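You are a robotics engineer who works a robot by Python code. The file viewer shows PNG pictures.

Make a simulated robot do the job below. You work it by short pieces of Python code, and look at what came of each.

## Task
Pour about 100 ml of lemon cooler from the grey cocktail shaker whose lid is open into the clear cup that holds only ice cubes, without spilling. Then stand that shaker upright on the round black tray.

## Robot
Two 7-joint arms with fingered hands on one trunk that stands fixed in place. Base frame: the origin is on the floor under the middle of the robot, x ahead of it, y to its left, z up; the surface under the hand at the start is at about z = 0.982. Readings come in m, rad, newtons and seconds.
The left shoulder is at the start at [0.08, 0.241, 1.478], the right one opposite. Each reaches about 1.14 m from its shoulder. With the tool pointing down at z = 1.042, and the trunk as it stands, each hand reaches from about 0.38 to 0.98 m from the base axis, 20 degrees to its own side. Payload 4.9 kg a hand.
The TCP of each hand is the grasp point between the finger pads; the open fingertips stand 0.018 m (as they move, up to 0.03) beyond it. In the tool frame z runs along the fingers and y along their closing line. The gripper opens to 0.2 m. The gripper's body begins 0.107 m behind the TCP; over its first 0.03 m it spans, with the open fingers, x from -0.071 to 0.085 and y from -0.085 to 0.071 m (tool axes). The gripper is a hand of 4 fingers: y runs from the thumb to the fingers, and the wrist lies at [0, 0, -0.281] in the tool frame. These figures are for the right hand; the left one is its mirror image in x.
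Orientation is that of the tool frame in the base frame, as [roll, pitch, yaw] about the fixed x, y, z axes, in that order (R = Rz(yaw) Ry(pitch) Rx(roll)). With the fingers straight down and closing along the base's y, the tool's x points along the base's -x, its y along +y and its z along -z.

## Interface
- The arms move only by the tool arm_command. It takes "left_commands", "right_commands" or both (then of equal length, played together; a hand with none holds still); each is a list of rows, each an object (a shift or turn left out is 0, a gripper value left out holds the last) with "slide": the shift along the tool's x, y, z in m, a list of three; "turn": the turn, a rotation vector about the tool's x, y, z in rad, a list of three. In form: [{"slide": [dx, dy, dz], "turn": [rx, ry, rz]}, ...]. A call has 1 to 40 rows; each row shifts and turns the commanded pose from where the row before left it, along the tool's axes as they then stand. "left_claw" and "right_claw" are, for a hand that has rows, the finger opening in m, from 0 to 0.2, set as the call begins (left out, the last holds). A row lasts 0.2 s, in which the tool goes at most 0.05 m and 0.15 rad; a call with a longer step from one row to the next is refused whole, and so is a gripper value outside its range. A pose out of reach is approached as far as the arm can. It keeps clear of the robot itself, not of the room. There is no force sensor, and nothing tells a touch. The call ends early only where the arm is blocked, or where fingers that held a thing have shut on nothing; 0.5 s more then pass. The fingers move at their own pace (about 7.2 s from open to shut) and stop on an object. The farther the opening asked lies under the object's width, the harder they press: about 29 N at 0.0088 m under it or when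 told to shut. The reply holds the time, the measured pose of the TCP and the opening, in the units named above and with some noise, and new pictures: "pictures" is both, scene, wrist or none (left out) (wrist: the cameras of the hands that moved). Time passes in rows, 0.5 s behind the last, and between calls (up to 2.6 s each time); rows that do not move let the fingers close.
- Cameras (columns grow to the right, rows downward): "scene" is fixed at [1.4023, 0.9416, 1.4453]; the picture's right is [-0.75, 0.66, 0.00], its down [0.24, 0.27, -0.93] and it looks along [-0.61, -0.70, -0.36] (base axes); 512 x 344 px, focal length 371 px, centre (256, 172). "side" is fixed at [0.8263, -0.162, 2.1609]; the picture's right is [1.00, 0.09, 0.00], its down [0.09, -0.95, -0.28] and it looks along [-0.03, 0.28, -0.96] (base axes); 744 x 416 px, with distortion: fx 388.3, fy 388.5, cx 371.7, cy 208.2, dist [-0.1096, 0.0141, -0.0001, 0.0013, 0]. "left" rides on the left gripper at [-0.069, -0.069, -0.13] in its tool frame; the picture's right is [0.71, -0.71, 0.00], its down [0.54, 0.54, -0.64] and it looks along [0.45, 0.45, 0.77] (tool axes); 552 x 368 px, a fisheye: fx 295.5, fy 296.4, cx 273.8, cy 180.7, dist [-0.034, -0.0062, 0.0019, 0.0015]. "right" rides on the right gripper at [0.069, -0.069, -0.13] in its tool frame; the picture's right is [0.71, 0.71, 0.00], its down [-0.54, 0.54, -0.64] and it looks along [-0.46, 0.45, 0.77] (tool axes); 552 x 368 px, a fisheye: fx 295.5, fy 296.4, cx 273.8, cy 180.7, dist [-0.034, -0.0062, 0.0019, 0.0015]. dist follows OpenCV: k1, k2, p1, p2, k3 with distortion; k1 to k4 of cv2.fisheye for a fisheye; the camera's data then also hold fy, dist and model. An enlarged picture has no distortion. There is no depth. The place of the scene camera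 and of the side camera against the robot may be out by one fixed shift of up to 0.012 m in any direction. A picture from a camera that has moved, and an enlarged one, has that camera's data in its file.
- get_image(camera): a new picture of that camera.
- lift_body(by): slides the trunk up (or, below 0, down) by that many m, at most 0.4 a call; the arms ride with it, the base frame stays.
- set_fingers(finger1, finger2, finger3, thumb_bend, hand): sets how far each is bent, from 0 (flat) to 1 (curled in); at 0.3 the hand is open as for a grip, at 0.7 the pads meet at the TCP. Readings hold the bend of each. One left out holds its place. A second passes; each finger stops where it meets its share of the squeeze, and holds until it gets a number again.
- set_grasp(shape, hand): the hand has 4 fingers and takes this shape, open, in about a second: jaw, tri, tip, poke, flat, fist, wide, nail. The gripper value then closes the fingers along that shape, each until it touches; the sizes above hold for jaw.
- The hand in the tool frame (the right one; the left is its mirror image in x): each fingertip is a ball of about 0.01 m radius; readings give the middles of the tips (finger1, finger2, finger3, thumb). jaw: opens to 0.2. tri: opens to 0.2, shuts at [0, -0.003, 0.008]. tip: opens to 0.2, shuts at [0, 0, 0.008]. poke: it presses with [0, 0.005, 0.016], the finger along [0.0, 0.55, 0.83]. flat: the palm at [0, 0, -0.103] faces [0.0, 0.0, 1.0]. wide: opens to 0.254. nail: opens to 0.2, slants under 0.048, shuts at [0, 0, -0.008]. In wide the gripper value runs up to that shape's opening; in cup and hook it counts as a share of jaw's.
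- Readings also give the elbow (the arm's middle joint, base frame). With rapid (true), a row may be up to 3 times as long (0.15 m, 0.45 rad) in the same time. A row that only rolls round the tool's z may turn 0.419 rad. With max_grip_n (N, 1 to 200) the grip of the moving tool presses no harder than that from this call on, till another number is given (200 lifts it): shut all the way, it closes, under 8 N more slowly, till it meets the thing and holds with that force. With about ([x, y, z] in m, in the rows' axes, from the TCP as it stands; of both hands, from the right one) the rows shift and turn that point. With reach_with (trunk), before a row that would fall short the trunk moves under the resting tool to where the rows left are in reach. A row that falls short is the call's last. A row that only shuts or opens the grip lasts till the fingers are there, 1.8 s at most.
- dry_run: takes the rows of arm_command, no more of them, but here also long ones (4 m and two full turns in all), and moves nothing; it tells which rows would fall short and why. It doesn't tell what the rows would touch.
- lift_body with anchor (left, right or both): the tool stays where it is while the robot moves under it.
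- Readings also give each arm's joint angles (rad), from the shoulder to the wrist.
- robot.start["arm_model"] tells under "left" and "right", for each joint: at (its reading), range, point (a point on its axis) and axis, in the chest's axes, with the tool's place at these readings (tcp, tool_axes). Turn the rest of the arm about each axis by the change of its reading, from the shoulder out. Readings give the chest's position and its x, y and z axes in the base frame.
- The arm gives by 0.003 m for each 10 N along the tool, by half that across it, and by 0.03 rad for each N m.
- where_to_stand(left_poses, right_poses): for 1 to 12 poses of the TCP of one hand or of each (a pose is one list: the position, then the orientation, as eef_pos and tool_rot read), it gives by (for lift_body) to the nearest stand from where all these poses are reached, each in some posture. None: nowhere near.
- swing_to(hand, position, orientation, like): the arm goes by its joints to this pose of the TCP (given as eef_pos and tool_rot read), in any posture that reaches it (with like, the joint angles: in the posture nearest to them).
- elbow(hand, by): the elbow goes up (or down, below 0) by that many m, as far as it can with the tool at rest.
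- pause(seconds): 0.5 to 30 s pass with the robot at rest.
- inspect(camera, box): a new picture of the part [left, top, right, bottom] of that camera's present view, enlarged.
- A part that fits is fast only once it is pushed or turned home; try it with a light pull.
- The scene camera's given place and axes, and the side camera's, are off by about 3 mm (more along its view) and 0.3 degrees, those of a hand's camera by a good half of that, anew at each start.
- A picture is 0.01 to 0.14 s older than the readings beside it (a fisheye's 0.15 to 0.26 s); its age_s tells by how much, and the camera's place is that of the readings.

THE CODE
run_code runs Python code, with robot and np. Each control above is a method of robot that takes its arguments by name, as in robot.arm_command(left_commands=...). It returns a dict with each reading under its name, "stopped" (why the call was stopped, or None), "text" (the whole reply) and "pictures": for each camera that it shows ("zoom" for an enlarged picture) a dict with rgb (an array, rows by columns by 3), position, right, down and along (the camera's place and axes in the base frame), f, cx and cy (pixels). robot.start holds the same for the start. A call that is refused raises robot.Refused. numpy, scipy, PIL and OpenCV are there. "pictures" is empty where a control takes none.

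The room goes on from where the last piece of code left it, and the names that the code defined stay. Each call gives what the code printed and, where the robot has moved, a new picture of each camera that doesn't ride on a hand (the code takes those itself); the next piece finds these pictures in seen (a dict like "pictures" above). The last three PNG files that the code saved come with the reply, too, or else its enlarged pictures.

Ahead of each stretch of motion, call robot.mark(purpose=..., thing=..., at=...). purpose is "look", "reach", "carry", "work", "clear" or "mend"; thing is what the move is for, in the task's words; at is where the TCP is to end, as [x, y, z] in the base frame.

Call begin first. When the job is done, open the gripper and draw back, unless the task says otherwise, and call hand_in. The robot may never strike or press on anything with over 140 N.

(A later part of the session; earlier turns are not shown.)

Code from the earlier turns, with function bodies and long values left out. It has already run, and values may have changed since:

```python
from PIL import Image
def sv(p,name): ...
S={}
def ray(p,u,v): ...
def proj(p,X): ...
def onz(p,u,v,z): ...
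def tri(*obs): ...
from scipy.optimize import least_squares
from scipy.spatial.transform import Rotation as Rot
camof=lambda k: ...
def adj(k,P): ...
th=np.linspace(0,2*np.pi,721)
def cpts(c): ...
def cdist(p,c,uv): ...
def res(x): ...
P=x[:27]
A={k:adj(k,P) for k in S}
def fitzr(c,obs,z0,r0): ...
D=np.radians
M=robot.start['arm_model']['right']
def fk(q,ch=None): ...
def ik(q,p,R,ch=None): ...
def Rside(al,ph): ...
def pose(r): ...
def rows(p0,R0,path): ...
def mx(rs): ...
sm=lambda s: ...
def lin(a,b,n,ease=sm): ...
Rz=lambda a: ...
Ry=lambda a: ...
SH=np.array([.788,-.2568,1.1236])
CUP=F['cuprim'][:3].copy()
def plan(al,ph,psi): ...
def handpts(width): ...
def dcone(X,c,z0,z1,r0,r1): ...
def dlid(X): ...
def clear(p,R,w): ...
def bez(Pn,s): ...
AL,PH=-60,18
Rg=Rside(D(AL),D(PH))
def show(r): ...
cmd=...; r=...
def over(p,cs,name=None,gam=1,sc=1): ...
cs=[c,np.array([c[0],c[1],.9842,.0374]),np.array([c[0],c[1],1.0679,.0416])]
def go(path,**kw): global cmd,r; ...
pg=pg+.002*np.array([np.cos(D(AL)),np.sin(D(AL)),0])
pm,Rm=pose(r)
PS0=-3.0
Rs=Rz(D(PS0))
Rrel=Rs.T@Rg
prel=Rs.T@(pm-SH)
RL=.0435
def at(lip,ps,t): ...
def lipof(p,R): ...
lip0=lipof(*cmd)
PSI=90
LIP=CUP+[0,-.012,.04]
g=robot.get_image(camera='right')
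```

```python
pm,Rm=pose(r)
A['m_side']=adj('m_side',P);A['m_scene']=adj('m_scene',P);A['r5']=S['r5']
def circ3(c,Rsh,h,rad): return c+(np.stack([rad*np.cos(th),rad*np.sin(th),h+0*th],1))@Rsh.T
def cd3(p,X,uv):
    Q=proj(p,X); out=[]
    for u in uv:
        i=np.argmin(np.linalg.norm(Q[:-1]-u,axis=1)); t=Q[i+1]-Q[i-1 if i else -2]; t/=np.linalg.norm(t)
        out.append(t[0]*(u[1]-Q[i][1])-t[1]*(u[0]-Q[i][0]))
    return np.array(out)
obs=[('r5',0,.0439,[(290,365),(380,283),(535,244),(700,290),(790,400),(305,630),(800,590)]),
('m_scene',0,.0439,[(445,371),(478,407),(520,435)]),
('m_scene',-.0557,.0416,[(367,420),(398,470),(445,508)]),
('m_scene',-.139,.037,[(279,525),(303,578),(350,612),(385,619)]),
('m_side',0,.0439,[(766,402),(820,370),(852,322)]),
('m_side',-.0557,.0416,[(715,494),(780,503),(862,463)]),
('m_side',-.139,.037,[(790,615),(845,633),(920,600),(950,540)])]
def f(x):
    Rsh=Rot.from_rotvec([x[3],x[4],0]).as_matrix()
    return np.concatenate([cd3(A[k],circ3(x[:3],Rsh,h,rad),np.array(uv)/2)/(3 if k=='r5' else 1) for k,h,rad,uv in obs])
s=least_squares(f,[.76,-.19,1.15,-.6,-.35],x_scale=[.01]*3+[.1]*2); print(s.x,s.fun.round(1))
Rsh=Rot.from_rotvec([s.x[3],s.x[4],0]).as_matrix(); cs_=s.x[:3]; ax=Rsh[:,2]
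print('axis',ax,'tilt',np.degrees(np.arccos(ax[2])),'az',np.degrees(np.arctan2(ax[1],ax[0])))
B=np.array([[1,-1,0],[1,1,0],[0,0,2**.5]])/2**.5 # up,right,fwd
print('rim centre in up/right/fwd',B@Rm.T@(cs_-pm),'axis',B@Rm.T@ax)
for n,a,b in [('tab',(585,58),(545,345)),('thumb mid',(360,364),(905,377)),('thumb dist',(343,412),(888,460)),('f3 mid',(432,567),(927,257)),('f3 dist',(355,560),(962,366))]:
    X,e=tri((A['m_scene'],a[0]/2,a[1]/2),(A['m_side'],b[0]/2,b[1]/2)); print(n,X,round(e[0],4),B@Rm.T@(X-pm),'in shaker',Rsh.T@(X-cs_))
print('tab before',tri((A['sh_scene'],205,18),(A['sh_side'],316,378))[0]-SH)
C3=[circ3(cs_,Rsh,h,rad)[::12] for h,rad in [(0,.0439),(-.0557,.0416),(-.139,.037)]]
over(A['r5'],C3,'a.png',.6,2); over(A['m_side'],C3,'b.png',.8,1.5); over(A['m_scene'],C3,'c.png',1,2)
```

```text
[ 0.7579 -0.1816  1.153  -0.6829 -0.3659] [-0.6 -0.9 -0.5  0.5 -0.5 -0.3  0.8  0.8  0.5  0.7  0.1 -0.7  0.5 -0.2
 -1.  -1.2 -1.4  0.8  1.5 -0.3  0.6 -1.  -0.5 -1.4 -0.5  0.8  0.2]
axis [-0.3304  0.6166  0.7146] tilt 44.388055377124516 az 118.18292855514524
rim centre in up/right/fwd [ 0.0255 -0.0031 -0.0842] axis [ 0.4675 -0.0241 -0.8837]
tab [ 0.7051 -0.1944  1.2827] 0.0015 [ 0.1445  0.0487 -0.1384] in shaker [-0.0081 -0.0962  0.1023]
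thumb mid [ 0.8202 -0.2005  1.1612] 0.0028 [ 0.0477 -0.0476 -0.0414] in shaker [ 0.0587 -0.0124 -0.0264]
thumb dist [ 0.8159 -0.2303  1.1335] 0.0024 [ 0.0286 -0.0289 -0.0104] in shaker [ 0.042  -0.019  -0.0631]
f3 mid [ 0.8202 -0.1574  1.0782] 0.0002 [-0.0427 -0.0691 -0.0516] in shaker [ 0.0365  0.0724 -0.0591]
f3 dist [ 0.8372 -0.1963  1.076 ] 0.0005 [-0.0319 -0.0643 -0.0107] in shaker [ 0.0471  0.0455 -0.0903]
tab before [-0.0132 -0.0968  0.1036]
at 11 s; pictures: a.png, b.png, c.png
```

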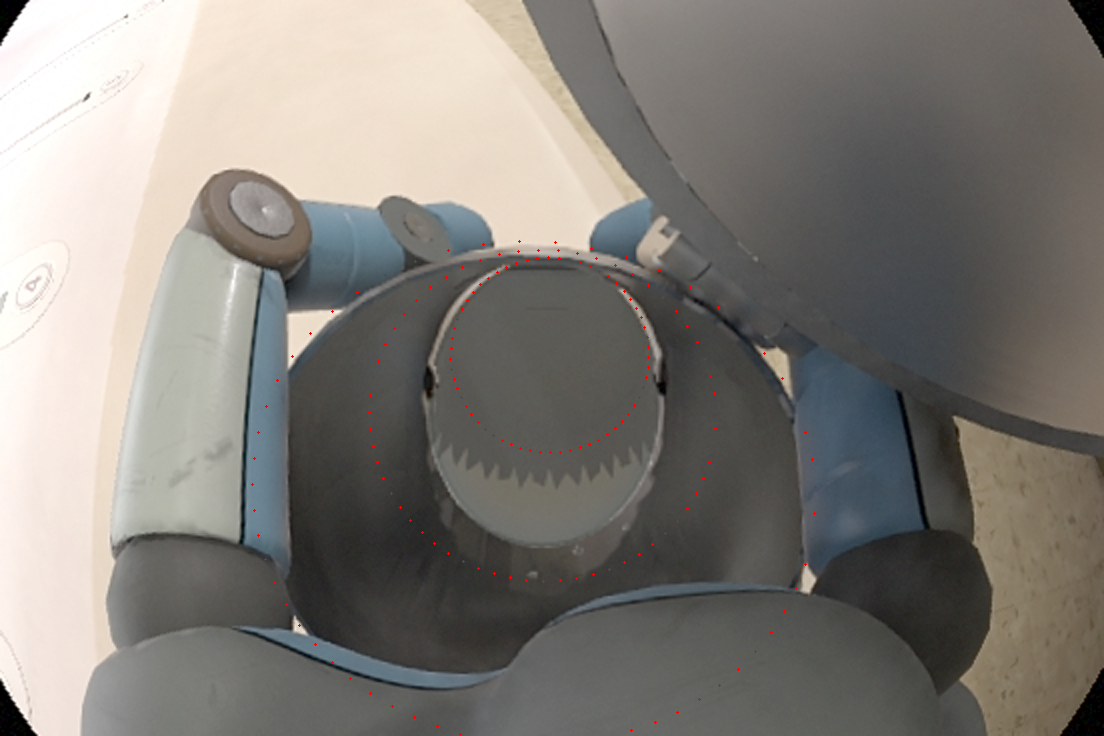

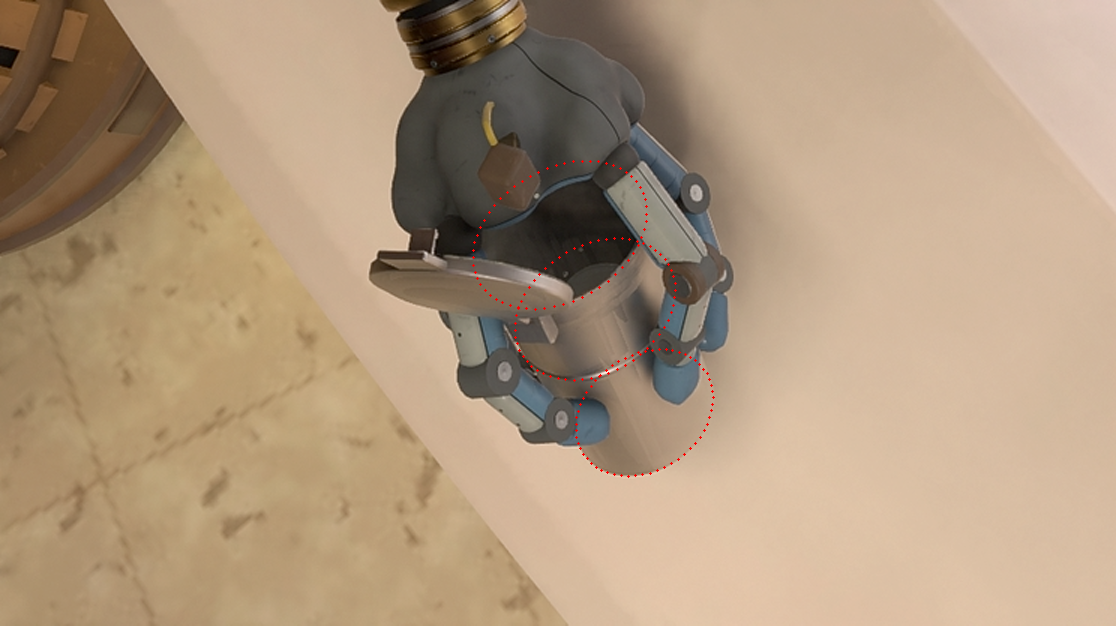

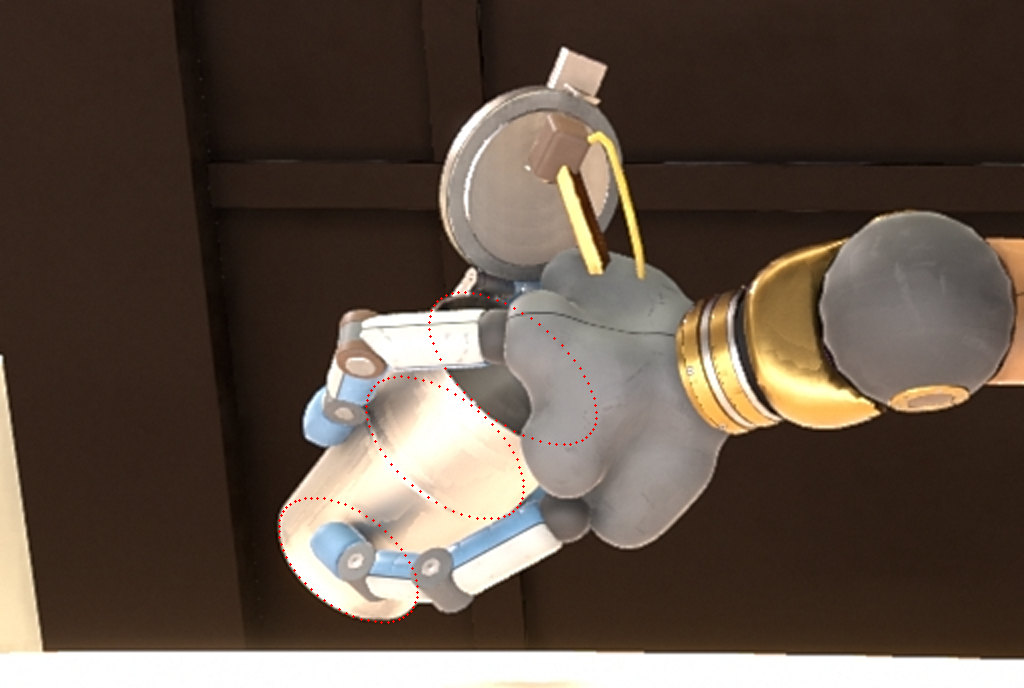

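```python
cur=dict(c=cs_.copy(),R=Rsh.copy(),pm=pm.copy(),Rm=Rm.copy(),cmd=cmd)
for k in ['r1','r2','r3']: A[k]=S[k]
for k in ['g_side','g_scene']: A[k]=adj(k,P)
def toolof(pic,hand='right'):
    sg=1 if hand=='right' else -1
    C=np.array([[.7071,.7071*sg,0],[-.542*sg,.542,-.642],[-.454*sg,.454,.767]]); W=np.array([pic['right'],pic['down'],pic['along']])
    R=Rot.from_matrix(W.T@C).as_matrix(); return pic['position']-R@[.069*sg,-.069,-.13],R
for n,k,a,k2,b,sc in [('th mid','r1',(70,86),'h_side',(627,104),1.5),('f1 mid','r1',(472,87),'h_side',(419,208),1.5),('f1 dist','r1',(424,44),'h_side',(441,281),1.5),('th dist','r1',(131,51),'h_side',(652,177),1.5),
 ('th mid','r3',(86,90),'g_side',(553,184),1.3),('f1 mid','r3',(453,92),'g_side',(358,282),1.3),('f1 dist','r3',(400,60),'g_side',(396,344),1.3),
 ('th mid','r5',(130,104),'m_side',(905,377),2),('th dist','r5',(209,113),'m_side',(888,460),2)]:
    X,e=tri((A[k],*a),(A[k2],b[0]/sc,b[1]/sc)); p,R=toolof(S[k]); print(n,k,R.T@(X-p),round(e[0],4))
# lid: fit ring and plug discs
ob={'ring':[('sh_scene',[(170,85),(271,88),(213,36),(225,134)],1),('sh_side',[(260,298),(411,315),(325,252),(360,357)],1),('r_sh',[(316,20),(165,182),(36,30),(270,135),(75,145)],1)],
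'plug':[('sh_scene',[(181,82),(264,88),(218,44),(226,126)],1),('sh_side',[(275,293),(400,305),(330,257),(350,341)],1),('r_sh',[(298,30),(175,168),(70,45),(260,125)],1)]}
def disc(x,j):
    az,an=x[0],x[1]; h=np.array([np.cos(az),np.sin(az),0]); t=np.cross([0,0,1],h); l=h*np.sin(an)+np.array([0,0,np.cos(an)]); n=h*np.cos(an)-np.array([0,0,np.sin(an)])
    c=SH+h*x[2]+[0,0,x[3]]-n*x[6]*j
    return c+x[4+j]*(np.outer(np.cos(th),t)+np.outer(np.sin(th),l))
f=lambda x:np.concatenate([cd3(A[k],disc(x,j),np.array(uv)/sc) for j,n in enumerate(ob) for k,uv,sc in ob[n]])
s=least_squares(f,[D(-97.6),D(28),.065,.05,.046,.038,.004],x_scale=[.1,.1]+[.01]*5); LID=s.x; print(np.degrees(s.x[:2]),s.x[2:],s.fun.round(1))
# table map
S['sideF']=seen['side']; A['sideF']=adj('sideF',P)
S['tb_side']=robot.inspect(camera='side',box=[200,170,500,416])['pictures']['zoom']; A['tb_side']=adj('tb_side',P)
im=over(A['tb_side'],[np.array([.788,-.257,.982,.037]),np.array([.735,-.13,.982,.037]),np.array([.66,-.0,.982,.037])],'a.png',1.4,2)
sv(robot.inspect(camera='scene',box=[130,145,290,200])['pictures']['zoom'],'b.png')
```

```text
th mid r1 [ 0.0086 -0.0973 -0.059 ] 0.001
f1 mid r1 [ 0.0945 -0.0105 -0.0577] 0.0007
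f1 dist r1 [ 0.0988 -0.0094 -0.0169] 0.0008
th dist r1 [ 0.0096 -0.0935 -0.0171] 0.0002
th mid r3 [ 0.0092 -0.092  -0.0557] 0.0004
f1 mid r3 [ 0.089  -0.0102 -0.0542] 0.0001
f1 dist r3 [ 0.0845 -0.0106 -0.0143] 0.001
th mid r5 [ 0.0112 -0.077  -0.0498] 0.0003
th dist r5 [ 0.0095 -0.0492 -0.0183] 0.0004
[-97.467   24.9812] [0.0675 0.0484 0.0447 0.0367 0.0018] [-1.3  0.3 -0.3  0.9 -1.3  2.9  0.9 -4.3 -0.3 -2.3  1.3  0.   0.9  0.3
 -0.7 -0.4 -0.4 -0.2  1.1  0.2 -0.7 -0.7 -2.5  0.7  2.7]
at 11 s; pictures: a.png, b.png
```

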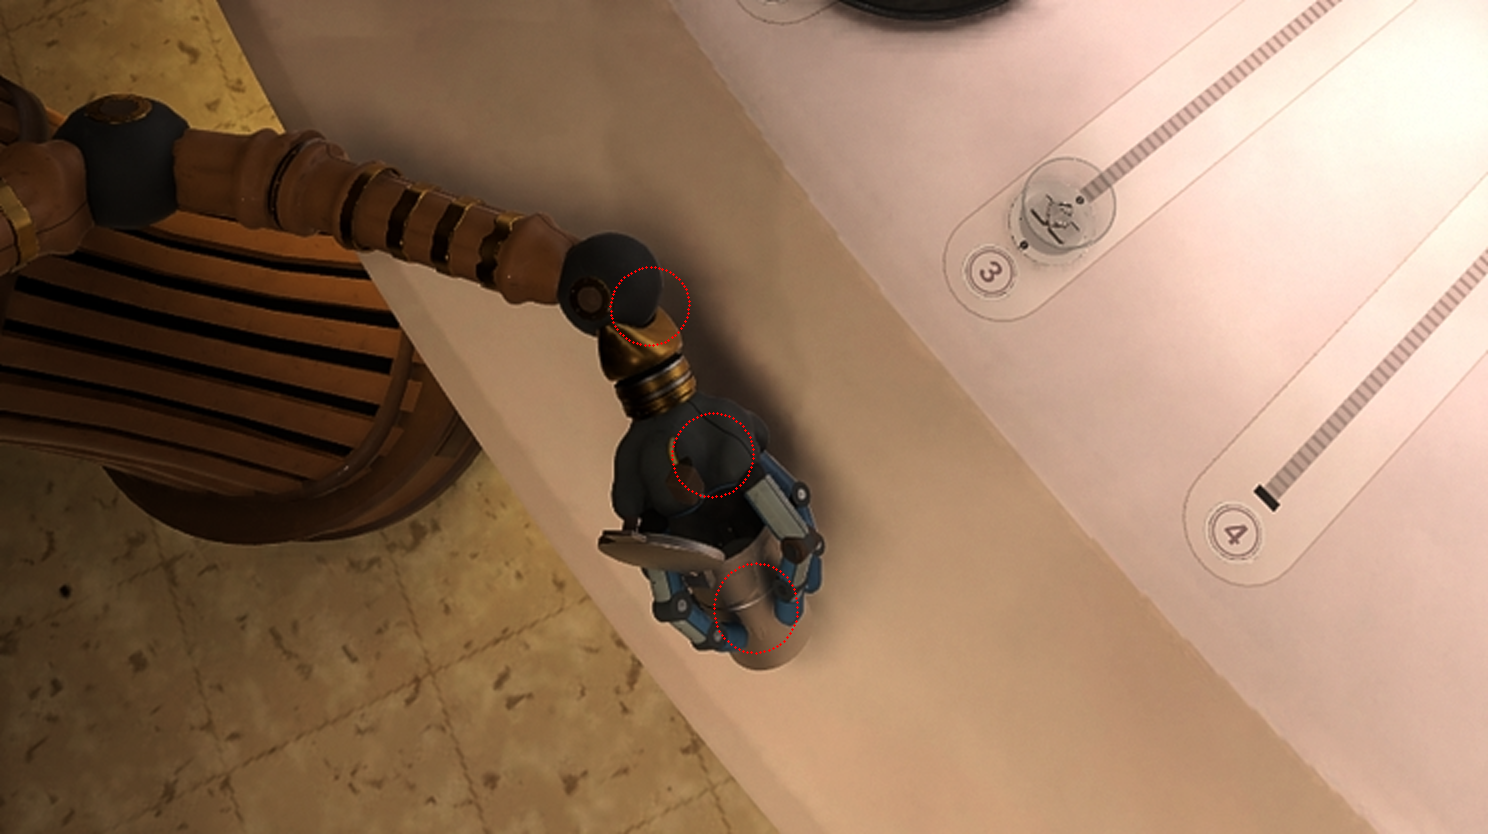

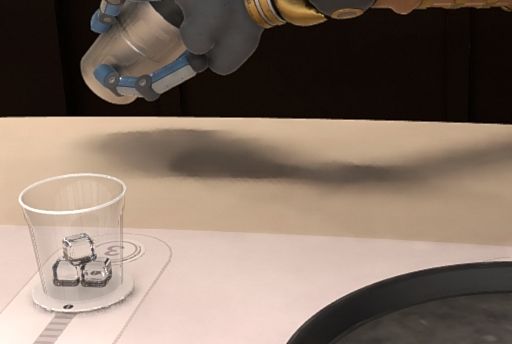

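```python
A['sceneF']=None; S['sceneF']=seen['scene']; A['sceneF']=adj('sceneF',P)
S['bd']=robot.inspect(camera='scene',box=[130,145,290,200])['pictures']['zoom']; A['bd']=adj('bd',P)
for z in (.975,.982,.99,1.0): print(z,[proj(A['bd'],onz(A['tb_side'],u/2,v/2,z))[0].round(0) for u,v in [(775,140),(875,283),(985,420)]],[proj(A['bd'],onz(A['tb_side'],u/2,v/2,z))[0].round(0) for u,v in [(560,560),(690,725)]])
def hand2(rts,sg=1):
    pts=[];rad=[];lab=[]
    for j,(d,rt) in enumerate(zip(([sg,0],[0,1],[-sg,0],[0,-1]),rts)):
        k=[.034,.069,.091,.11]; I=lambda v:np.interp(rt,k,v)
        J=np.array([[.056,-.11],[I([.077,.09,.096,.096]),I([-.05,-.055,-.058,-.058])],[I([.049,.083,.096,.107]),-.017],[rt,I([.003,.008,.008,.008])]])
        for i,(a,b) in enumerate(zip(J[:-1],J[1:])):
            for s in np.linspace(0,1,8):
                r_,z=a+(b-a)*s; pts.append([d[0]*r_,d[1]*r_,z]); rad.append(.014 if (s==0 and i==1) else .012 if i<2 else .012-.002*s); lab.append((j,i))
    for a in np.arange(0,360,15): pts.append([.05*np.cos(D(a)),.05*np.sin(D(a)),-.12]); rad.append(.017); lab.append((4,0))
    pts+=[[.069*sg,-.069,-.14]]; rad+=[.02]; lab+=[(5,0)]
    return np.array(pts),np.array(rad),np.array(lab)
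def clear2(p,R,rts,c,az,sg=1):
    H,rad,lab=hand2(rts,sg); X=H@R.T+p-c
    h=np.array([np.cos(az),np.sin(az),0]); an=LID[1]; n=h*np.cos(an)-np.array([0,0,np.sin(an)]); v=X-(h*LID[2]+[0,0,LID[3]]+.003*n)
    hh=v@n; rr=np.linalg.norm(v-np.outer(hh,n),axis=1); dl=np.hypot(np.maximum(rr-.045,0),np.maximum(abs(hh)-.005,0))-rad
    dh=np.linalg.norm(X-(h*.047+[0,0,.0]),axis=1)-rad-.011
    dc=dcone(X,np.zeros(3),-.14,0,.0374,.044)-rad
    return np.array([dc[lab[:,0]==j].min() for j in range(5)]+[dl.min(),dh.min()])
Rsh0=cur['R']@Rz(D(-60))     # shaker frame, x = away from the right hand
Rrel=Rsh0.T@cur['Rm']; prel=Rsh0.T@(cur['pm']-cur['c']); print(prel,Rrel)
haz=D(-95+60); rt0=np.array([.031,.047,.051,.034])
print('now',clear2(prel,Rrel,rt0,np.zeros(3),haz))
for rt in (.05,.07,.09):
    rts=np.maximum(rt0,rt)
    print(rt,'still',clear2(prel,Rrel,rts,np.zeros(3),haz))
    for yaw,back,up in [(0,.005,0),(0,.01,0),(-8,.003,0),(-15,.006,.003),(-25,.01,.005)]:
        print('  ',yaw,back,up,clear2(Rz(D(yaw))@(prel+[-back,0,up]),Rz(D(yaw))@Rrel,rts,np.zeros(3),haz))
print('withdraw')
for yaw in (0,-15):
  for up in (.3,.8):
    print(yaw,up,np.min([clear2(Rz(D(yaw))@(prel+[-b,0,up*(b-.008)]),Rz(D(yaw))@Rrel,[.092]*4,np.zeros(3),haz) for b in np.arange(.008,.14,.004)],0))
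print('left top grasp')
def Rtop(lidaz,beta): # left hand, camera 90 deg clockwise of the lid
    return Rz(lidaz)@Ry(-D(beta))@Rz(D(-45))@np.diag([-1.,1,-1])
for beta in (0,4,8):
    for d in (.03,.04):
        R=Rtop(0,beta); p=np.array([0,0,-d])-.008*R[:,2]
        print(beta,d,clear2(p,R,[.053]*4,np.zeros(3),0,-1),np.min([clear2(p-b*R[:,2]-[.15*b,0,0],R,[.075]*4,np.zeros(3),0,-1) for b in np.arange(0,.16,.005)],0))
```

```text
0.975 [array([384., 258.]), array([205., 245.]), array([ 40., 239.])] [array([267., 118.]), array([123., 117.])]
0.982 [array([382., 251.]), array([204., 238.]), array([ 40., 231.])] [array([266., 113.]), array([123., 112.])]
0.99 [array([380., 242.]), array([203., 230.]), array([ 39., 223.])] [array([265., 108.]), array([122., 106.])]
1.0 [array([378., 232.]), array([202., 220.]), array([ 39., 213.])] [array([264., 100.]), array([121.,  99.])]
[ 0.0168 -0.0012 -0.0864] [[ 0.6179 -0.6319  0.4678]
 [-0.721  -0.6927  0.0166]
 [ 0.3135 -0.3476 -0.8837]]
now [-0.0061 -0.0136 -0.0113 -0.0048  0.0098 -0.0007  0.0056]
0.05 still [ 0.0027 -0.011  -0.0113 -0.0004  0.0098 -0.0024  0.0076]
   0 0.005 0 [ 0.0016 -0.0091 -0.0094 -0.0022  0.012   0.0018  0.0092]
   0 0.01 0 [ 0.0007 -0.0067 -0.007  -0.0035  0.0135  0.0049  0.0115]
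   -8 0.003 0 [ 0.002  -0.0099 -0.0102 -0.0015  0.0111  0.006   0.0149]
   -15 0.006 0.003 [ 0.003  -0.0088 -0.0091 -0.0002  0.0147  0.012   0.0218]
   -25 0.01 0.005 [ 0.003  -0.0069 -0.0072 -0.0002  0.018   0.0223  0.031 ]
0.07 still [ 0.006   0.0065  0.0058  0.004   0.0098 -0.0043  0.01  ]
   0 0.005 0 [ 0.0049  0.0089  0.0081  0.0023  0.012  -0.0005  0.012 ]
   0 0.01 0 [0.0041 0.0115 0.0107 0.0009 0.0135 0.0026 0.0138]
   -8 0.003 0 [0.0053 0.0079 0.0071 0.0029 0.0111 0.0043 0.0177]
   -15 0.006 0.003 [0.007  0.0092 0.0084 0.0041 0.0147 0.0105 0.0246]
   -25 0.01 0.005 [0.0074 0.0113 0.0104 0.0049 0.018  0.0212 0.0344]
0.09 still [ 0.0086  0.025   0.023   0.0066  0.0098 -0.0056  0.0123]
   0 0.005 0 [ 0.0075  0.0276  0.0271  0.0057  0.012  -0.0022  0.0141]
   0 0.01 0 [0.0067 0.0305 0.0299 0.0044 0.0135 0.001  0.016 ]
   -8 0.003 0 [0.0079 0.0265 0.0257 0.0061 0.0111 0.003  0.0196]
   -15 0.006 0.003 [0.0096 0.028  0.0275 0.0076 0.0147 0.0095 0.0271]
   -25 0.01 0.005 [0.0107 0.0302 0.0296 0.0083 0.018  0.0206 0.0369]
withdraw
0 0.3 [ 0.0071  0.0312  0.0302  0.005   0.0129 -0.0004  0.0155]
0 0.8 [ 0.0071  0.0312  0.0302  0.005   0.0129 -0.0004  0.0155]
-15 0.3 [0.0071 0.0312 0.0302 0.005  0.0129 0.0123 0.0275]
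-15 0.8 [0.0071 0.0312 0.0302 0.005  0.0129 0.0123 0.0275]
left top grasp
0 0.03 [0.0003 0.0003 0.0003 0.0003 0.0812 0.0015 0.0238] [0.0178 0.0178 0.0224 0.0224 0.0812 0.0027 0.0321]
0 0.04 [0.0008 0.0008 0.0008 0.0008 0.0712 0.0005 0.027 ] [0.0169 0.0169 0.0229 0.0229 0.0712 0.0015 0.032 ]
4 0.03 [0.     0.     0.0005 0.0005 0.0784 0.0034 0.023 ] [0.0167 0.0167 0.0225 0.0225 0.0784 0.0061 0.0321]
4 0.04 [0.0005 0.0005 0.0009 0.0009 0.0685 0.0043 0.026 ] [0.0152 0.0152 0.023  0.023  0.0685 0.0049 0.0321]
8 0.03 [-0.0004 -0.0004  0.0005  0.0005  0.0758  0.005   0.0224] [0.0158 0.0158 0.0224 0.0224 0.0758 0.0077 0.0321]
8 0.04 [0.0001 0.0001 0.001  0.001  0.0661 0.0062 0.0252] [0.014  0.014  0.0229 0.0229 0.0661 0.0084 0.0322]
at 11 s; pictures: 056_zoom.png
```

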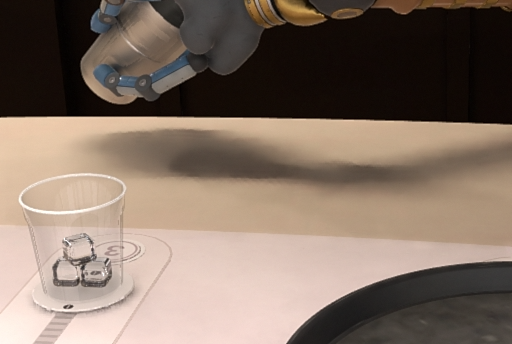

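```python
def sim(hand,q,W,n=15):
    global M
    M=robot.start['arm_model'][hand]
    for a,b in zip(W[:-1],W[1:]):
        m6=9
        for p,R in lin(a,b,n,lambda s:s): q,e=ik(q,p,R); m6=min(m6,abs(q[5]))
        ps=fk(q)[2]; print(q.round(2),round(e,4),'min q6',round(m6,2),'elbow',ps[3].round(2),'wrist',ps[5].round(2),b[0].round(3))
    return q
T=np.array([.768,-.235,1.1236]); AL2=0
def inT(yaw,back,up): R=Rz(D(AL2+yaw)); return T+R@(prel+[-back,0,up]),R@Rrel
park=(np.array([.60,-.52,1.17]),Rz(D(-35))@Rrel)
WR=[cmd,inT(0,0,.01),inT(0,0,0),inT(-13,.006,.003),inT(-13,.13,.07),park]
sim('right',np.array(r['right_joint angles']),WR); print(robot.dry_run(right_commands=rows(*WR[0],WR[1:]))['text'])
lp0=(np.array([.6825,.4467,1.3951]),np.diag([-1.,1,-1]))
BETA=7;DG=.04
RrelL=Rtop(D(180),BETA); prelL=np.array([0,0,-DG])-.008*RrelL[:,2]   # shaker frame: x = lip
def atL(lip,ps,t):
    R=Rz(D(ps))@Ry(D(t)); return np.array(lip)+R@(prelL-[RL,0,0]),R@RrelL
def upL(c,ps): R=Rz(D(ps)); return np.array(c)+R@prelL,R@RrelL
for psi in (150,170,195):
    lip=CUP+[0,0,.04]-.012*Rz(D(psi))[:,0]
    WL=[lp0,upL(T+[-.02,.015,.17],145),upL(T,145),upL(T+[0,0,.08],145),atL(lip+[-.06,-.08,.06],psi,35),atL(lip+[0,0,.02],psi,55),atL(lip,psi,65),atL(lip,psi,82),atL(lip+[0,0,.03],psi,50),upL([.86,.46,1.2],190),upL([.86,.46,1.147],190)]
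    print(psi); sim('left',np.array(r['left_joint angles']),WL); print(robot.dry_run(left_commands=rows(*WL[0],WL[1:]))['text'])
```

```text
[-0.91  1.03  1.51  1.79  2.46  1.41 -1.59] 0.0 min q6 0.68 elbow [0.35 0.04 1.25] wrist [ 0.65 -0.24  1.3 ] [ 0.785 -0.236  1.047]
[-0.91  1.02  1.52  1.78  2.47  1.4  -1.59] 0.0 min q6 1.4 elbow [0.35 0.04 1.24] wrist [ 0.65 -0.24  1.29] [ 0.785 -0.236  1.037]
[-0.96  1.05  1.55  1.8   2.36  1.3  -1.36] 0.0 min q6 1.3 elbow [0.33 0.05 1.25] wrist [ 0.65 -0.21  1.29] [ 0.778 -0.239  1.04 ]
[-1.21  1.07  1.59  2.19  2.32  1.47 -1.44] 0.0001 min q6 1.31 elbow [0.26 0.11 1.26] wrist [ 0.53 -0.19  1.36] [ 0.657 -0.211  1.107]
[-0.57  1.13  1.45  2.2   2.27  1.62 -1.63] 0.0 min q6 1.49 elbow [ 0.44 -0.06  1.29] wrist [ 0.49 -0.45  1.42] [ 0.6  -0.52  1.17]
every row is in reach
right fingertips at the last pose, as now bent (base frame): [[0.604, -0.552, 1.177], [0.563, -0.549, 1.153], [0.61, -0.475, 1.152], [0.632, -0.516, 1.179]]
150
[-0.1   1.55 -1.37  1.08  1.39 -1.63  1.33] 0.0 min q6 1.63 elbow [0.52 0.16 1.48] wrist [ 0.72 -0.2   1.54] [ 0.747 -0.219  1.262]
[-0.17  1.37 -1.46  0.91  1.29 -1.43  1.25] 0.0 min q6 1.43 elbow [0.51 0.13 1.39] wrist [ 0.74 -0.21  1.37] [ 0.767 -0.234  1.092]
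[-0.16  1.46 -1.42  0.95  1.34 -1.52  1.27] 0.0 min q6 1.43 elbow [0.51 0.13 1.43] wrist [ 0.74 -0.21  1.45] [ 0.767 -0.234  1.172]
[ 0.25  1.36 -1.35  0.93  1.16 -0.89  0.95] 0.0 min q6 0.89 elbow [0.51 0.31 1.39] wrist [0.87 0.09 1.4 ] [ 1.029 -0.003  1.188]
[ 0.36  1.2  -1.28  0.88  1.22 -0.47  0.66] 0.0 min q6 0.47 elbow [0.49 0.35 1.33] wrist [0.87 0.2  1.3 ] [1.087 0.078 1.167]
[ 0.4   1.11 -1.27  0.91  1.27 -0.26  0.53] 0.0 min q6 0.26 elbow [0.47 0.36 1.29] wrist [0.85 0.21 1.24] [1.084 0.08  1.155]
[ 0.27  0.84 -0.69  0.89  1.93 -0.27 -0.65] 0.0 min q6 0.14 elbow [0.43 0.31 1.2 ] wrist [0.83 0.22 1.17] [1.076 0.084 1.168]
[ 0.34  1.27 -1.33  0.83  1.29 -0.54  0.67] 0.0 min q6 0.11 elbow [0.5  0.35 1.35] wrist [0.88 0.2  1.33] [1.088 0.077 1.172]
[ 0.8   1.47 -1.48  1.1   1.38 -1.5   1.25] 0.0 min q6 0.61 elbow [0.42 0.53 1.44] wrist [0.83 0.45 1.45] [0.859 0.46  1.168]
[ 0.8   1.41 -1.51  1.08  1.35 -1.44  1.25] 0.0 min q6 1.44 elbow [0.42 0.53 1.41] wrist [0.83 0.45 1.39] [0.859 0.46  1.115]
every row is in reach
left fingertips at the last pose, as now bent (base frame): [[0.947, 0.395, 1.118], [0.92, 0.548, 1.119], [0.768, 0.521, 1.1], [0.795, 0.368, 1.099]]
170
[-0.1   1.55 -1.37  1.08  1.39 -1.63  1.33] 0.0 min q6 1.63 elbow [0.52 0.16 1.48] wrist [ 0.72 -0.2   1.54] [ 0.747 -0.219  1.262]
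[-0.17  1.37 -1.46  0.91  1.29 -1.43  1.25] 0.0 min q6 1.43 elbow [0.51 0.13 1.39] wrist [ 0.74 -0.21  1.37] [ 0.767 -0.234  1.092]
[-0.16  1.46 -1.42  0.95  1.34 -1.52  1.27] 0.0 min q6 1.43 elbow [0.51 0.13 1.43] wrist [ 0.74 -0.21  1.45] [ 0.767 -0.234  1.172]
[ 0.22  1.4  -1.45  0.97  0.92 -0.97  1.49] 0.0 min q6 0.97 elbow [0.52 0.3  1.41] wrist [0.85 0.05 1.4 ] [1.037 0.018 1.188]
[ 0.35  1.27 -1.48  0.98  0.49 -0.59  1.69] 0.0 min q6 0.59 elbow [0.5  0.35 1.35] wrist [0.85 0.14 1.3 ] [1.095 0.098 1.167]
[ 0.38  1.12 -1.37  1.02  0.06 -0.5   1.9 ] 0.0001 min q6 0.5 elbow [0.47 0.35 1.29] wrist [0.83 0.15 1.24] [1.091 0.099 1.155]
[ 0.3   0.85 -0.95  1.01 -0.8  -0.29  2.24] 0.0 min q6 0.29 elbow [0.42 0.31 1.2 ] wrist [0.81 0.15 1.17] [1.082 0.101 1.168]
[ 0.32  1.33 -1.51  0.93  0.7  -0.63  1.58] 0.0 min q6 0.33 elbow [0.5  0.34 1.37] wrist [0.86 0.14 1.33] [1.096 0.098 1.172]
[ 0.8   1.48 -1.49  1.1   1.4  -1.49  1.26] 0.0 min q6 0.7 elbow [0.42 0.53 1.44] wrist [0.83 0.45 1.45] [0.859 0.46  1.168]
[ 0.8   1.42 -1.52  1.08  1.36 -1.43  1.25] 0.0 min q6 1.43 elbow [0.42 0.53 1.41] wrist [0.83 0.45 1.39] [0.859 0.46  1.115]
every row is in reach
left fingertips at the last pose, as now bent (base frame): [[0.947, 0.394, 1.118], [0.92, 0.548, 1.118], [0.768, 0.521, 1.1], [0.795, 0.368, 1.099]]
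195
[-0.1   1.55 -1.37  1.08  1.39 -1.63  1.33] 0.0 min q6 1.63 elbow [0.52 0.16 1.48] wrist [ 0.72 -0.2   1.54] [ 0.747 -0.219  1.262]
[-0.17  1.37 -1.46  0.91  1.29 -1.43  1.25] 0.0 min q6 1.43 elbow [0.51 0.13 1.39] wrist [ 0.74 -0.21  1.37] [ 0.767 -0.234  1.092]
[-0.16  1.46 -1.42  0.95  1.34 -1.52  1.27] 0.0 min q6 1.43 elbow [0.51 0.13 1.43] wrist [ 0.74 -0.21  1.45] [ 0.767 -0.234  1.172]
[ 0.11  1.45 -1.54  0.86  0.79 -1.16  1.96] 0.0 min q6 1.16 elbow [0.53 0.25 1.42] wrist [ 0.85 -0.    1.4 ] [1.036 0.046 1.188]
[ 0.2   1.38 -1.68  0.87  0.38 -0.93  2.25] 0.0 min q6 0.93 elbow [0.52 0.29 1.39] wrist [0.85 0.06 1.3 ] [1.093 0.126 1.167]
[ 0.2   1.33 -1.75  0.9   0.1  -0.95  2.49] 0.0001 min q6 0.93 elbow [0.51 0.29 1.36] wrist [0.83 0.06 1.24] [1.09  0.125 1.155]
[ 0.18  1.27 -1.84  0.88 -0.29 -1.05  2.8 ] 0.0 min q6 0.95 elbow [0.5  0.28 1.33] wrist [0.81 0.05 1.17] [1.081 0.122 1.168]
[ 0.18  1.4  -1.65  0.82  0.52 -0.93  2.13] 0.0 min q6 0.93 elbow [0.52 0.28 1.4 ] wrist [0.87 0.06 1.33] [1.095 0.126 1.172]
[ 0.8   1.49 -1.51  1.1   1.41 -1.48  1.26] 0.0 min q6 0.98 elbow [0.42 0.53 1.44] wrist [0.83 0.45 1.45] [0.859 0.46  1.168]
[ 0.8   1.43 -1.54  1.08  1.38 -1.42  1.25] 0.0 min q6 1.42 elbow [0.42 0.53 1.42] wrist [0.83 0.45 1.39] [0.859 0.46  1.115]
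every row is in reach
left fingertips at the last pose, as now bent (base frame): [[0.947, 0.394, 1.118], [0.92, 0.548, 1.118], [0.768, 0.521, 1.099], [0.795, 0.368, 1.099]]
at 11 s; pictures: scene, side
```

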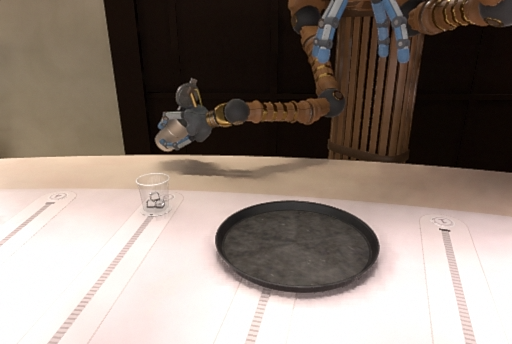

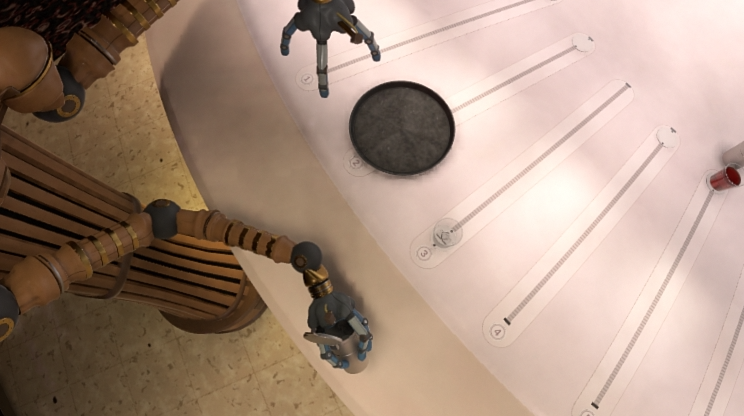

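```python
AL2=-10
dp=cur['pm']-cur['cmd'][0]; dR=cur['Rm'].T@cur['cmd'][1]
tc=lambda a:(a[0]-dp,a[1]@dR)
path=lin(cmd,tc(inT(0,0,.010)),14)
low=[]
for p,R in path:
    Rs_=R@Rrel.T; c_=p-Rs_@prel; low.append((circ3(c_,Rs_,-.14,.037)[:,2].min(),np.degrees(np.arccos(Rs_[2,2]))))
print(np.array(low).T)
robot.mark(purpose='mend',thing='grey cocktail shaker that swung in the grip: stand it down to grip anew',at=[float(v) for v in inT(0,0,0)[0]])
go(path)
S['r6']=robot.get_image(camera='right')['pictures']['right']
S['n_side']=robot.inspect(camera='side',box=[285,300,395,410])['pictures']['zoom'];S['n_scene']=robot.inspect(camera='scene',box=[135,88,225,176])['pictures']['zoom']
c=T+[0,0,.01]; cs2=[np.array([c[0],c[1],c[2]+h,rad]) for h,rad in [(0,.0439),(-.0557,.0416),(-.1394,.0374)]]
Image.fromarray(np.vstack([over(S['r5'],[],None,.6),over(S['r6'],cs2,None,.6)])).save('a.png'); over(adj('n_side',P),cs2,'b.png',1,1.5); over(adj('n_scene',P),cs2,'c.png',1,2);
```

```text
[[ 1.0261  1.0239  1.0207  1.0169  1.0127  1.0087  1.005   1.0017  0.9991
   0.997   0.9955  0.9944  0.9938  0.9933]
 [43.5322 41.8285 39.1844 35.7576 31.7136 27.2306 22.4996 17.7226 13.1085
   8.8692  5.2161  2.3596  0.5289  0.2756]]
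(14, np.float64(0.006028175312892249), np.float64(0.1223889646473236))
None 14.4
left_eef_pos [0.6828, 0.4466, 1.395]
right_eef_pos [0.7845, -0.2403, 1.0493]
right_tool_rot [-2.768, -0.32, -1.034]
right_grip_width 0.0689
right_shape jaw
right_bend [0.63, 0.56, 0.54, 0.58]
right_fingertips [[0.0308, -0.0018, 0.0032], [0.0159, 0.0461, 0.0069], [-0.0497, -0.0132, 0.0079], [-0.0003, -0.0337, 0.0031]]
right_joint angles [-0.951, 1.056, 1.539, 1.819, 2.382, 1.335, -1.433]
right_elbow [0.3388, 0.0498, 1.2603]
right joints allow a turn about the tool's z of [5.411, -2.094]
chest position [0.007, 0.0031, 1.4779]
err [-0.0004 -0.0034  0.0022] [-0.0004 -0.0043  0.0015]
at 14 s; pictures: scene, side, a.png, b.png, c.png
```

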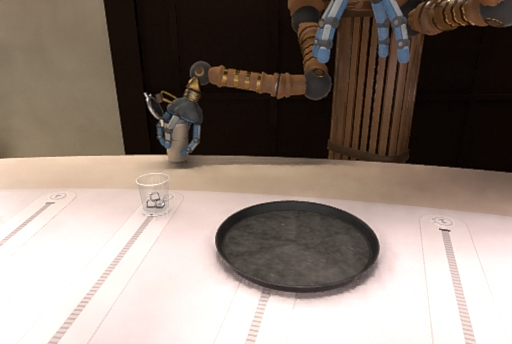

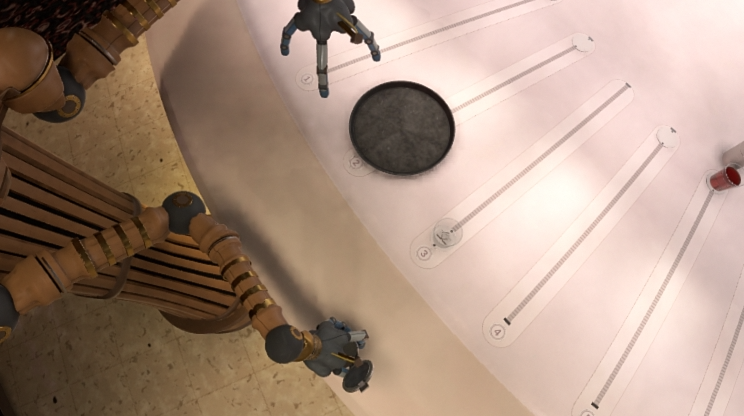

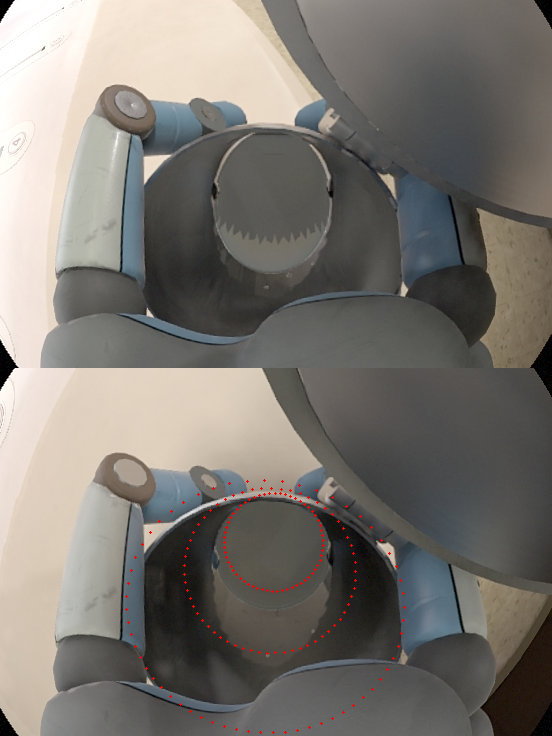

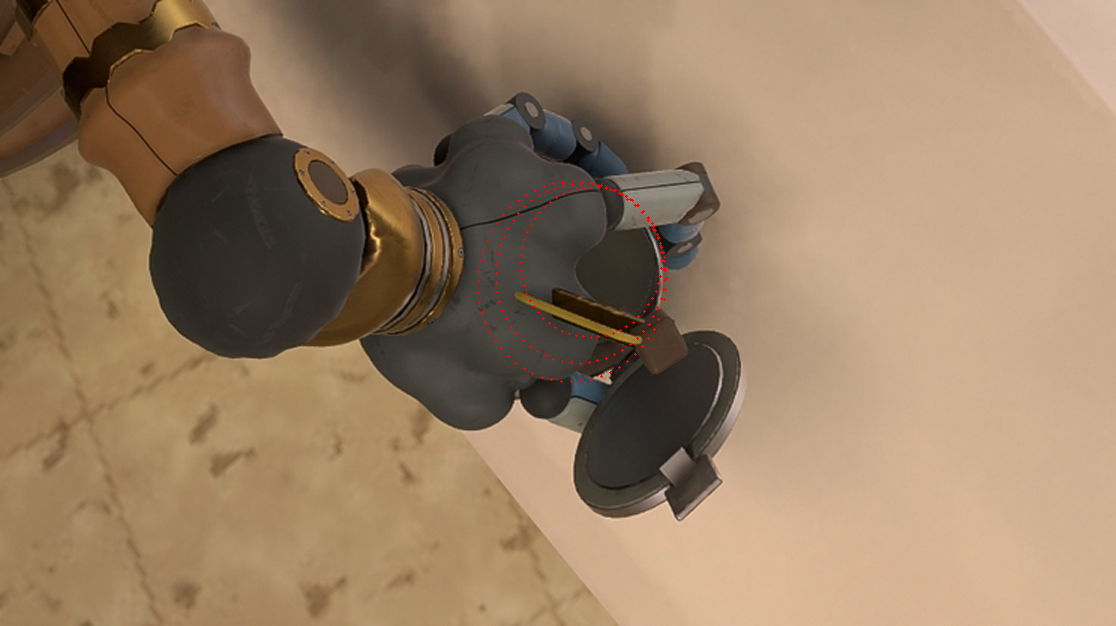

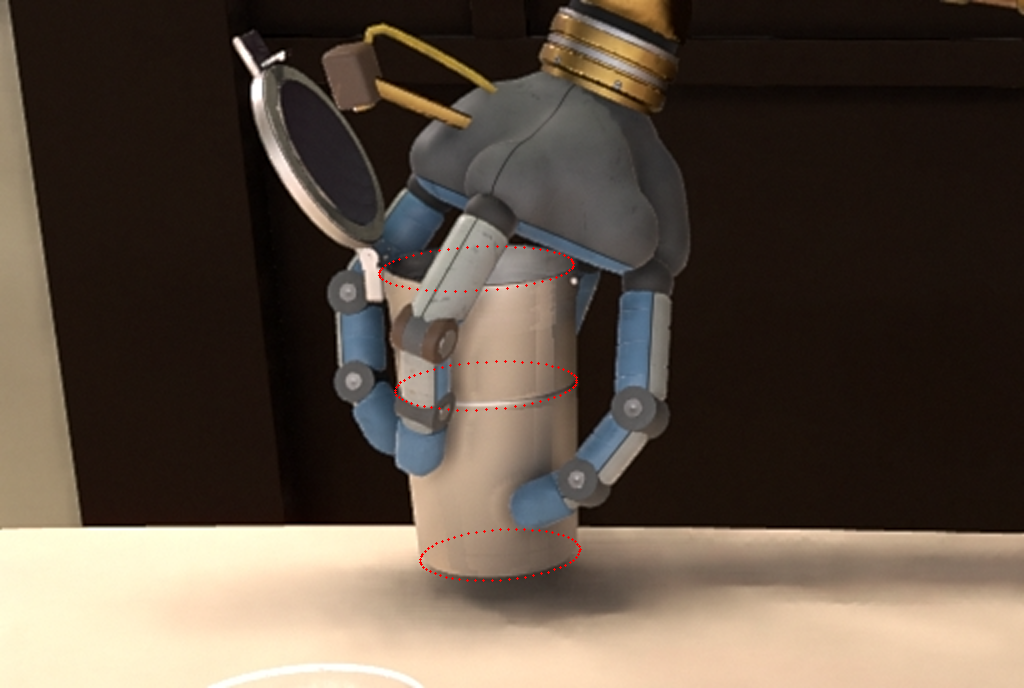

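```python
go(lin(cmd,tc(inT(0,0,-.003)),4))
base=cmd
def off(yaw,back,up): return tc(inT(yaw,back,up-.003))
path=[base]*2+[off(-13*sm(i/8),.005*sm(i/8),.003*sm(i/8)) for i in range(1,9)]
S['n_scene2']=robot.inspect(camera='scene',box=[135,88,225,176])['pictures']['zoom']
cs2=[np.array([T[0],T[1],T[2]+h,rad]) for h,rad in [(0,.0439),(-.0557,.0416),(-.1394,.0374)]]
over(adj('n_scene2',P),cs2,'c.png',1,2);
Image.fromarray(np.vstack([over(S['r6'],[],None,.6),over(robot.get_image(camera='right')['pictures']['right'],[],None,.6)])).save('a.png')
```

```text
(4, np.float64(0.004468750000000243), np.float64(2.1818212331066092e-16))
None 15.4
left_eef_pos [0.6822, 0.4468, 1.3953]
right_eef_pos [0.7844, -0.2403, 1.0361]
right_tool_rot [-2.768, -0.319, -1.034]
right_grip_width 0.0689
right_shape jaw
right_bend [0.63, 0.56, 0.54, 0.58]
right_fingertips [[0.0308, -0.0018, 0.0032], [0.0159, 0.0461, 0.0069], [-0.0497, -0.0132, 0.0079], [-0.0003, -0.0337, 0.0031]]
right_joint angles [-0.949, 1.044, 1.55, 1.803, 2.393, 1.321, -1.426]
right_elbow [0.3382, 0.0487, 1.2554]
right joints allow a turn about the tool's z of [5.411, -2.094]
chest position [0.0064, 0.004, 1.4769]
err [-0.0005 -0.0034  0.002 ] [ 0.0004 -0.0038  0.0015]
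at 15 s; pictures: scene, side, c.png, a.png
```

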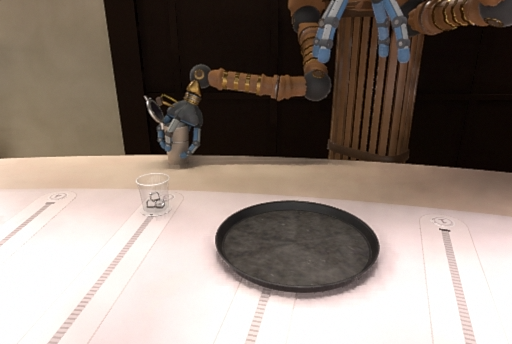

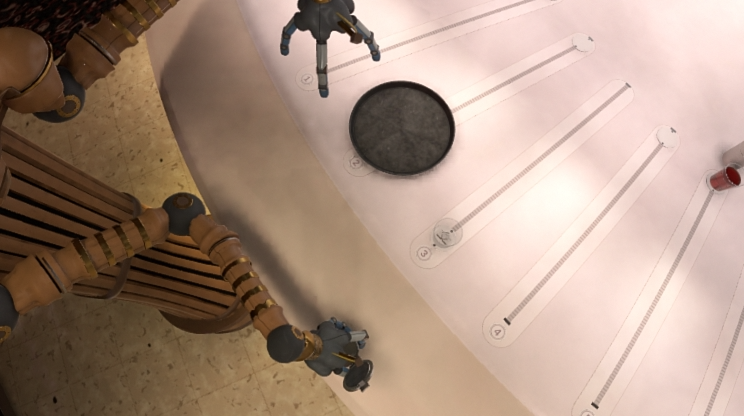

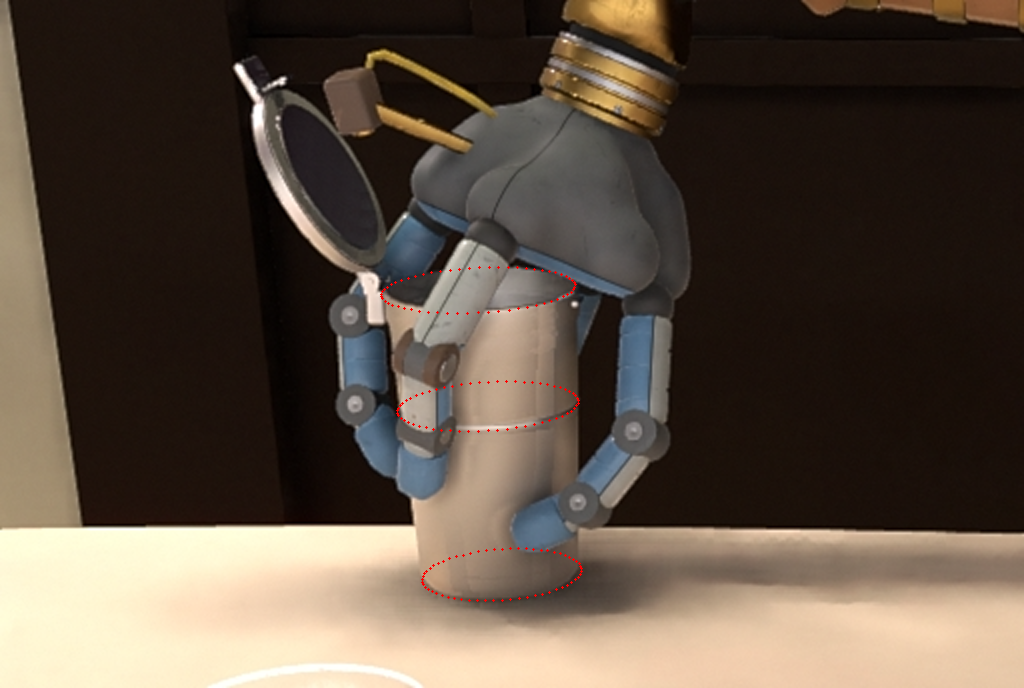

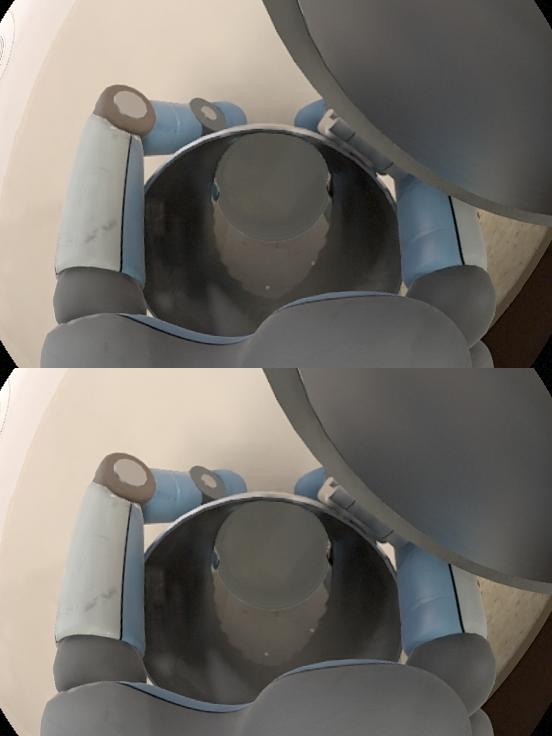

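```python
path=[off(0,0,-.002)]*3+[off(-14*sm(i/12),.005*sm(i/12),-.002+.008*sm(i/12)**2) for i in range(1,13)]
go(path,right_claw=.175,max_grip_n=10)
S['n_scene3']=robot.inspect(camera='scene',box=[135,88,225,176])['pictures']['zoom']
over(adj('n_scene3',P),cs2,'c.png',1,2);
S['n_side3']=robot.inspect(camera='side',box=[285,300,395,410])['pictures']['zoom'];over(adj('n_side3',P),cs2[:1],'b.png',1,1.5)
over(robot.get_image(camera='right')['pictures']['right'],[],'a.png',.6,1.5);
```

```text
(15, np.float64(0.0020000000000000026), np.float64(0.03026045392925357))
None 18.9
left_eef_pos [0.6826, 0.4467, 1.395]
right_eef_pos [0.7794, -0.2411, 1.0397]
right_tool_rot [-2.771, -0.32, -1.274]
right_grip_width 0.1754
right_shape jaw
right_bend [0.35, 0.35, 0.35, 0.35]
right_fingertips [[0.0965, -0.0007, 0.0075], [-0.0009, 0.0968, 0.0087], [-0.0987, 0.0004, 0.0091], [0.0, -0.0972, 0.0083]]
right_joint angles [-0.993, 1.079, 1.566, 1.794, 2.246, 1.229, -1.152]
right_elbow [0.3281, 0.0662, 1.2673]
right joints allow a turn about the tool's z of [5.061, -2.443]
chest position [0.0065, 0.0041, 1.4768]
err [ 0.0005 -0.0024 -0.0004] [-0.0023 -0.0013  0.0049]
at 19 s; pictures: scene, side, c.png, b.png, a.png
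```

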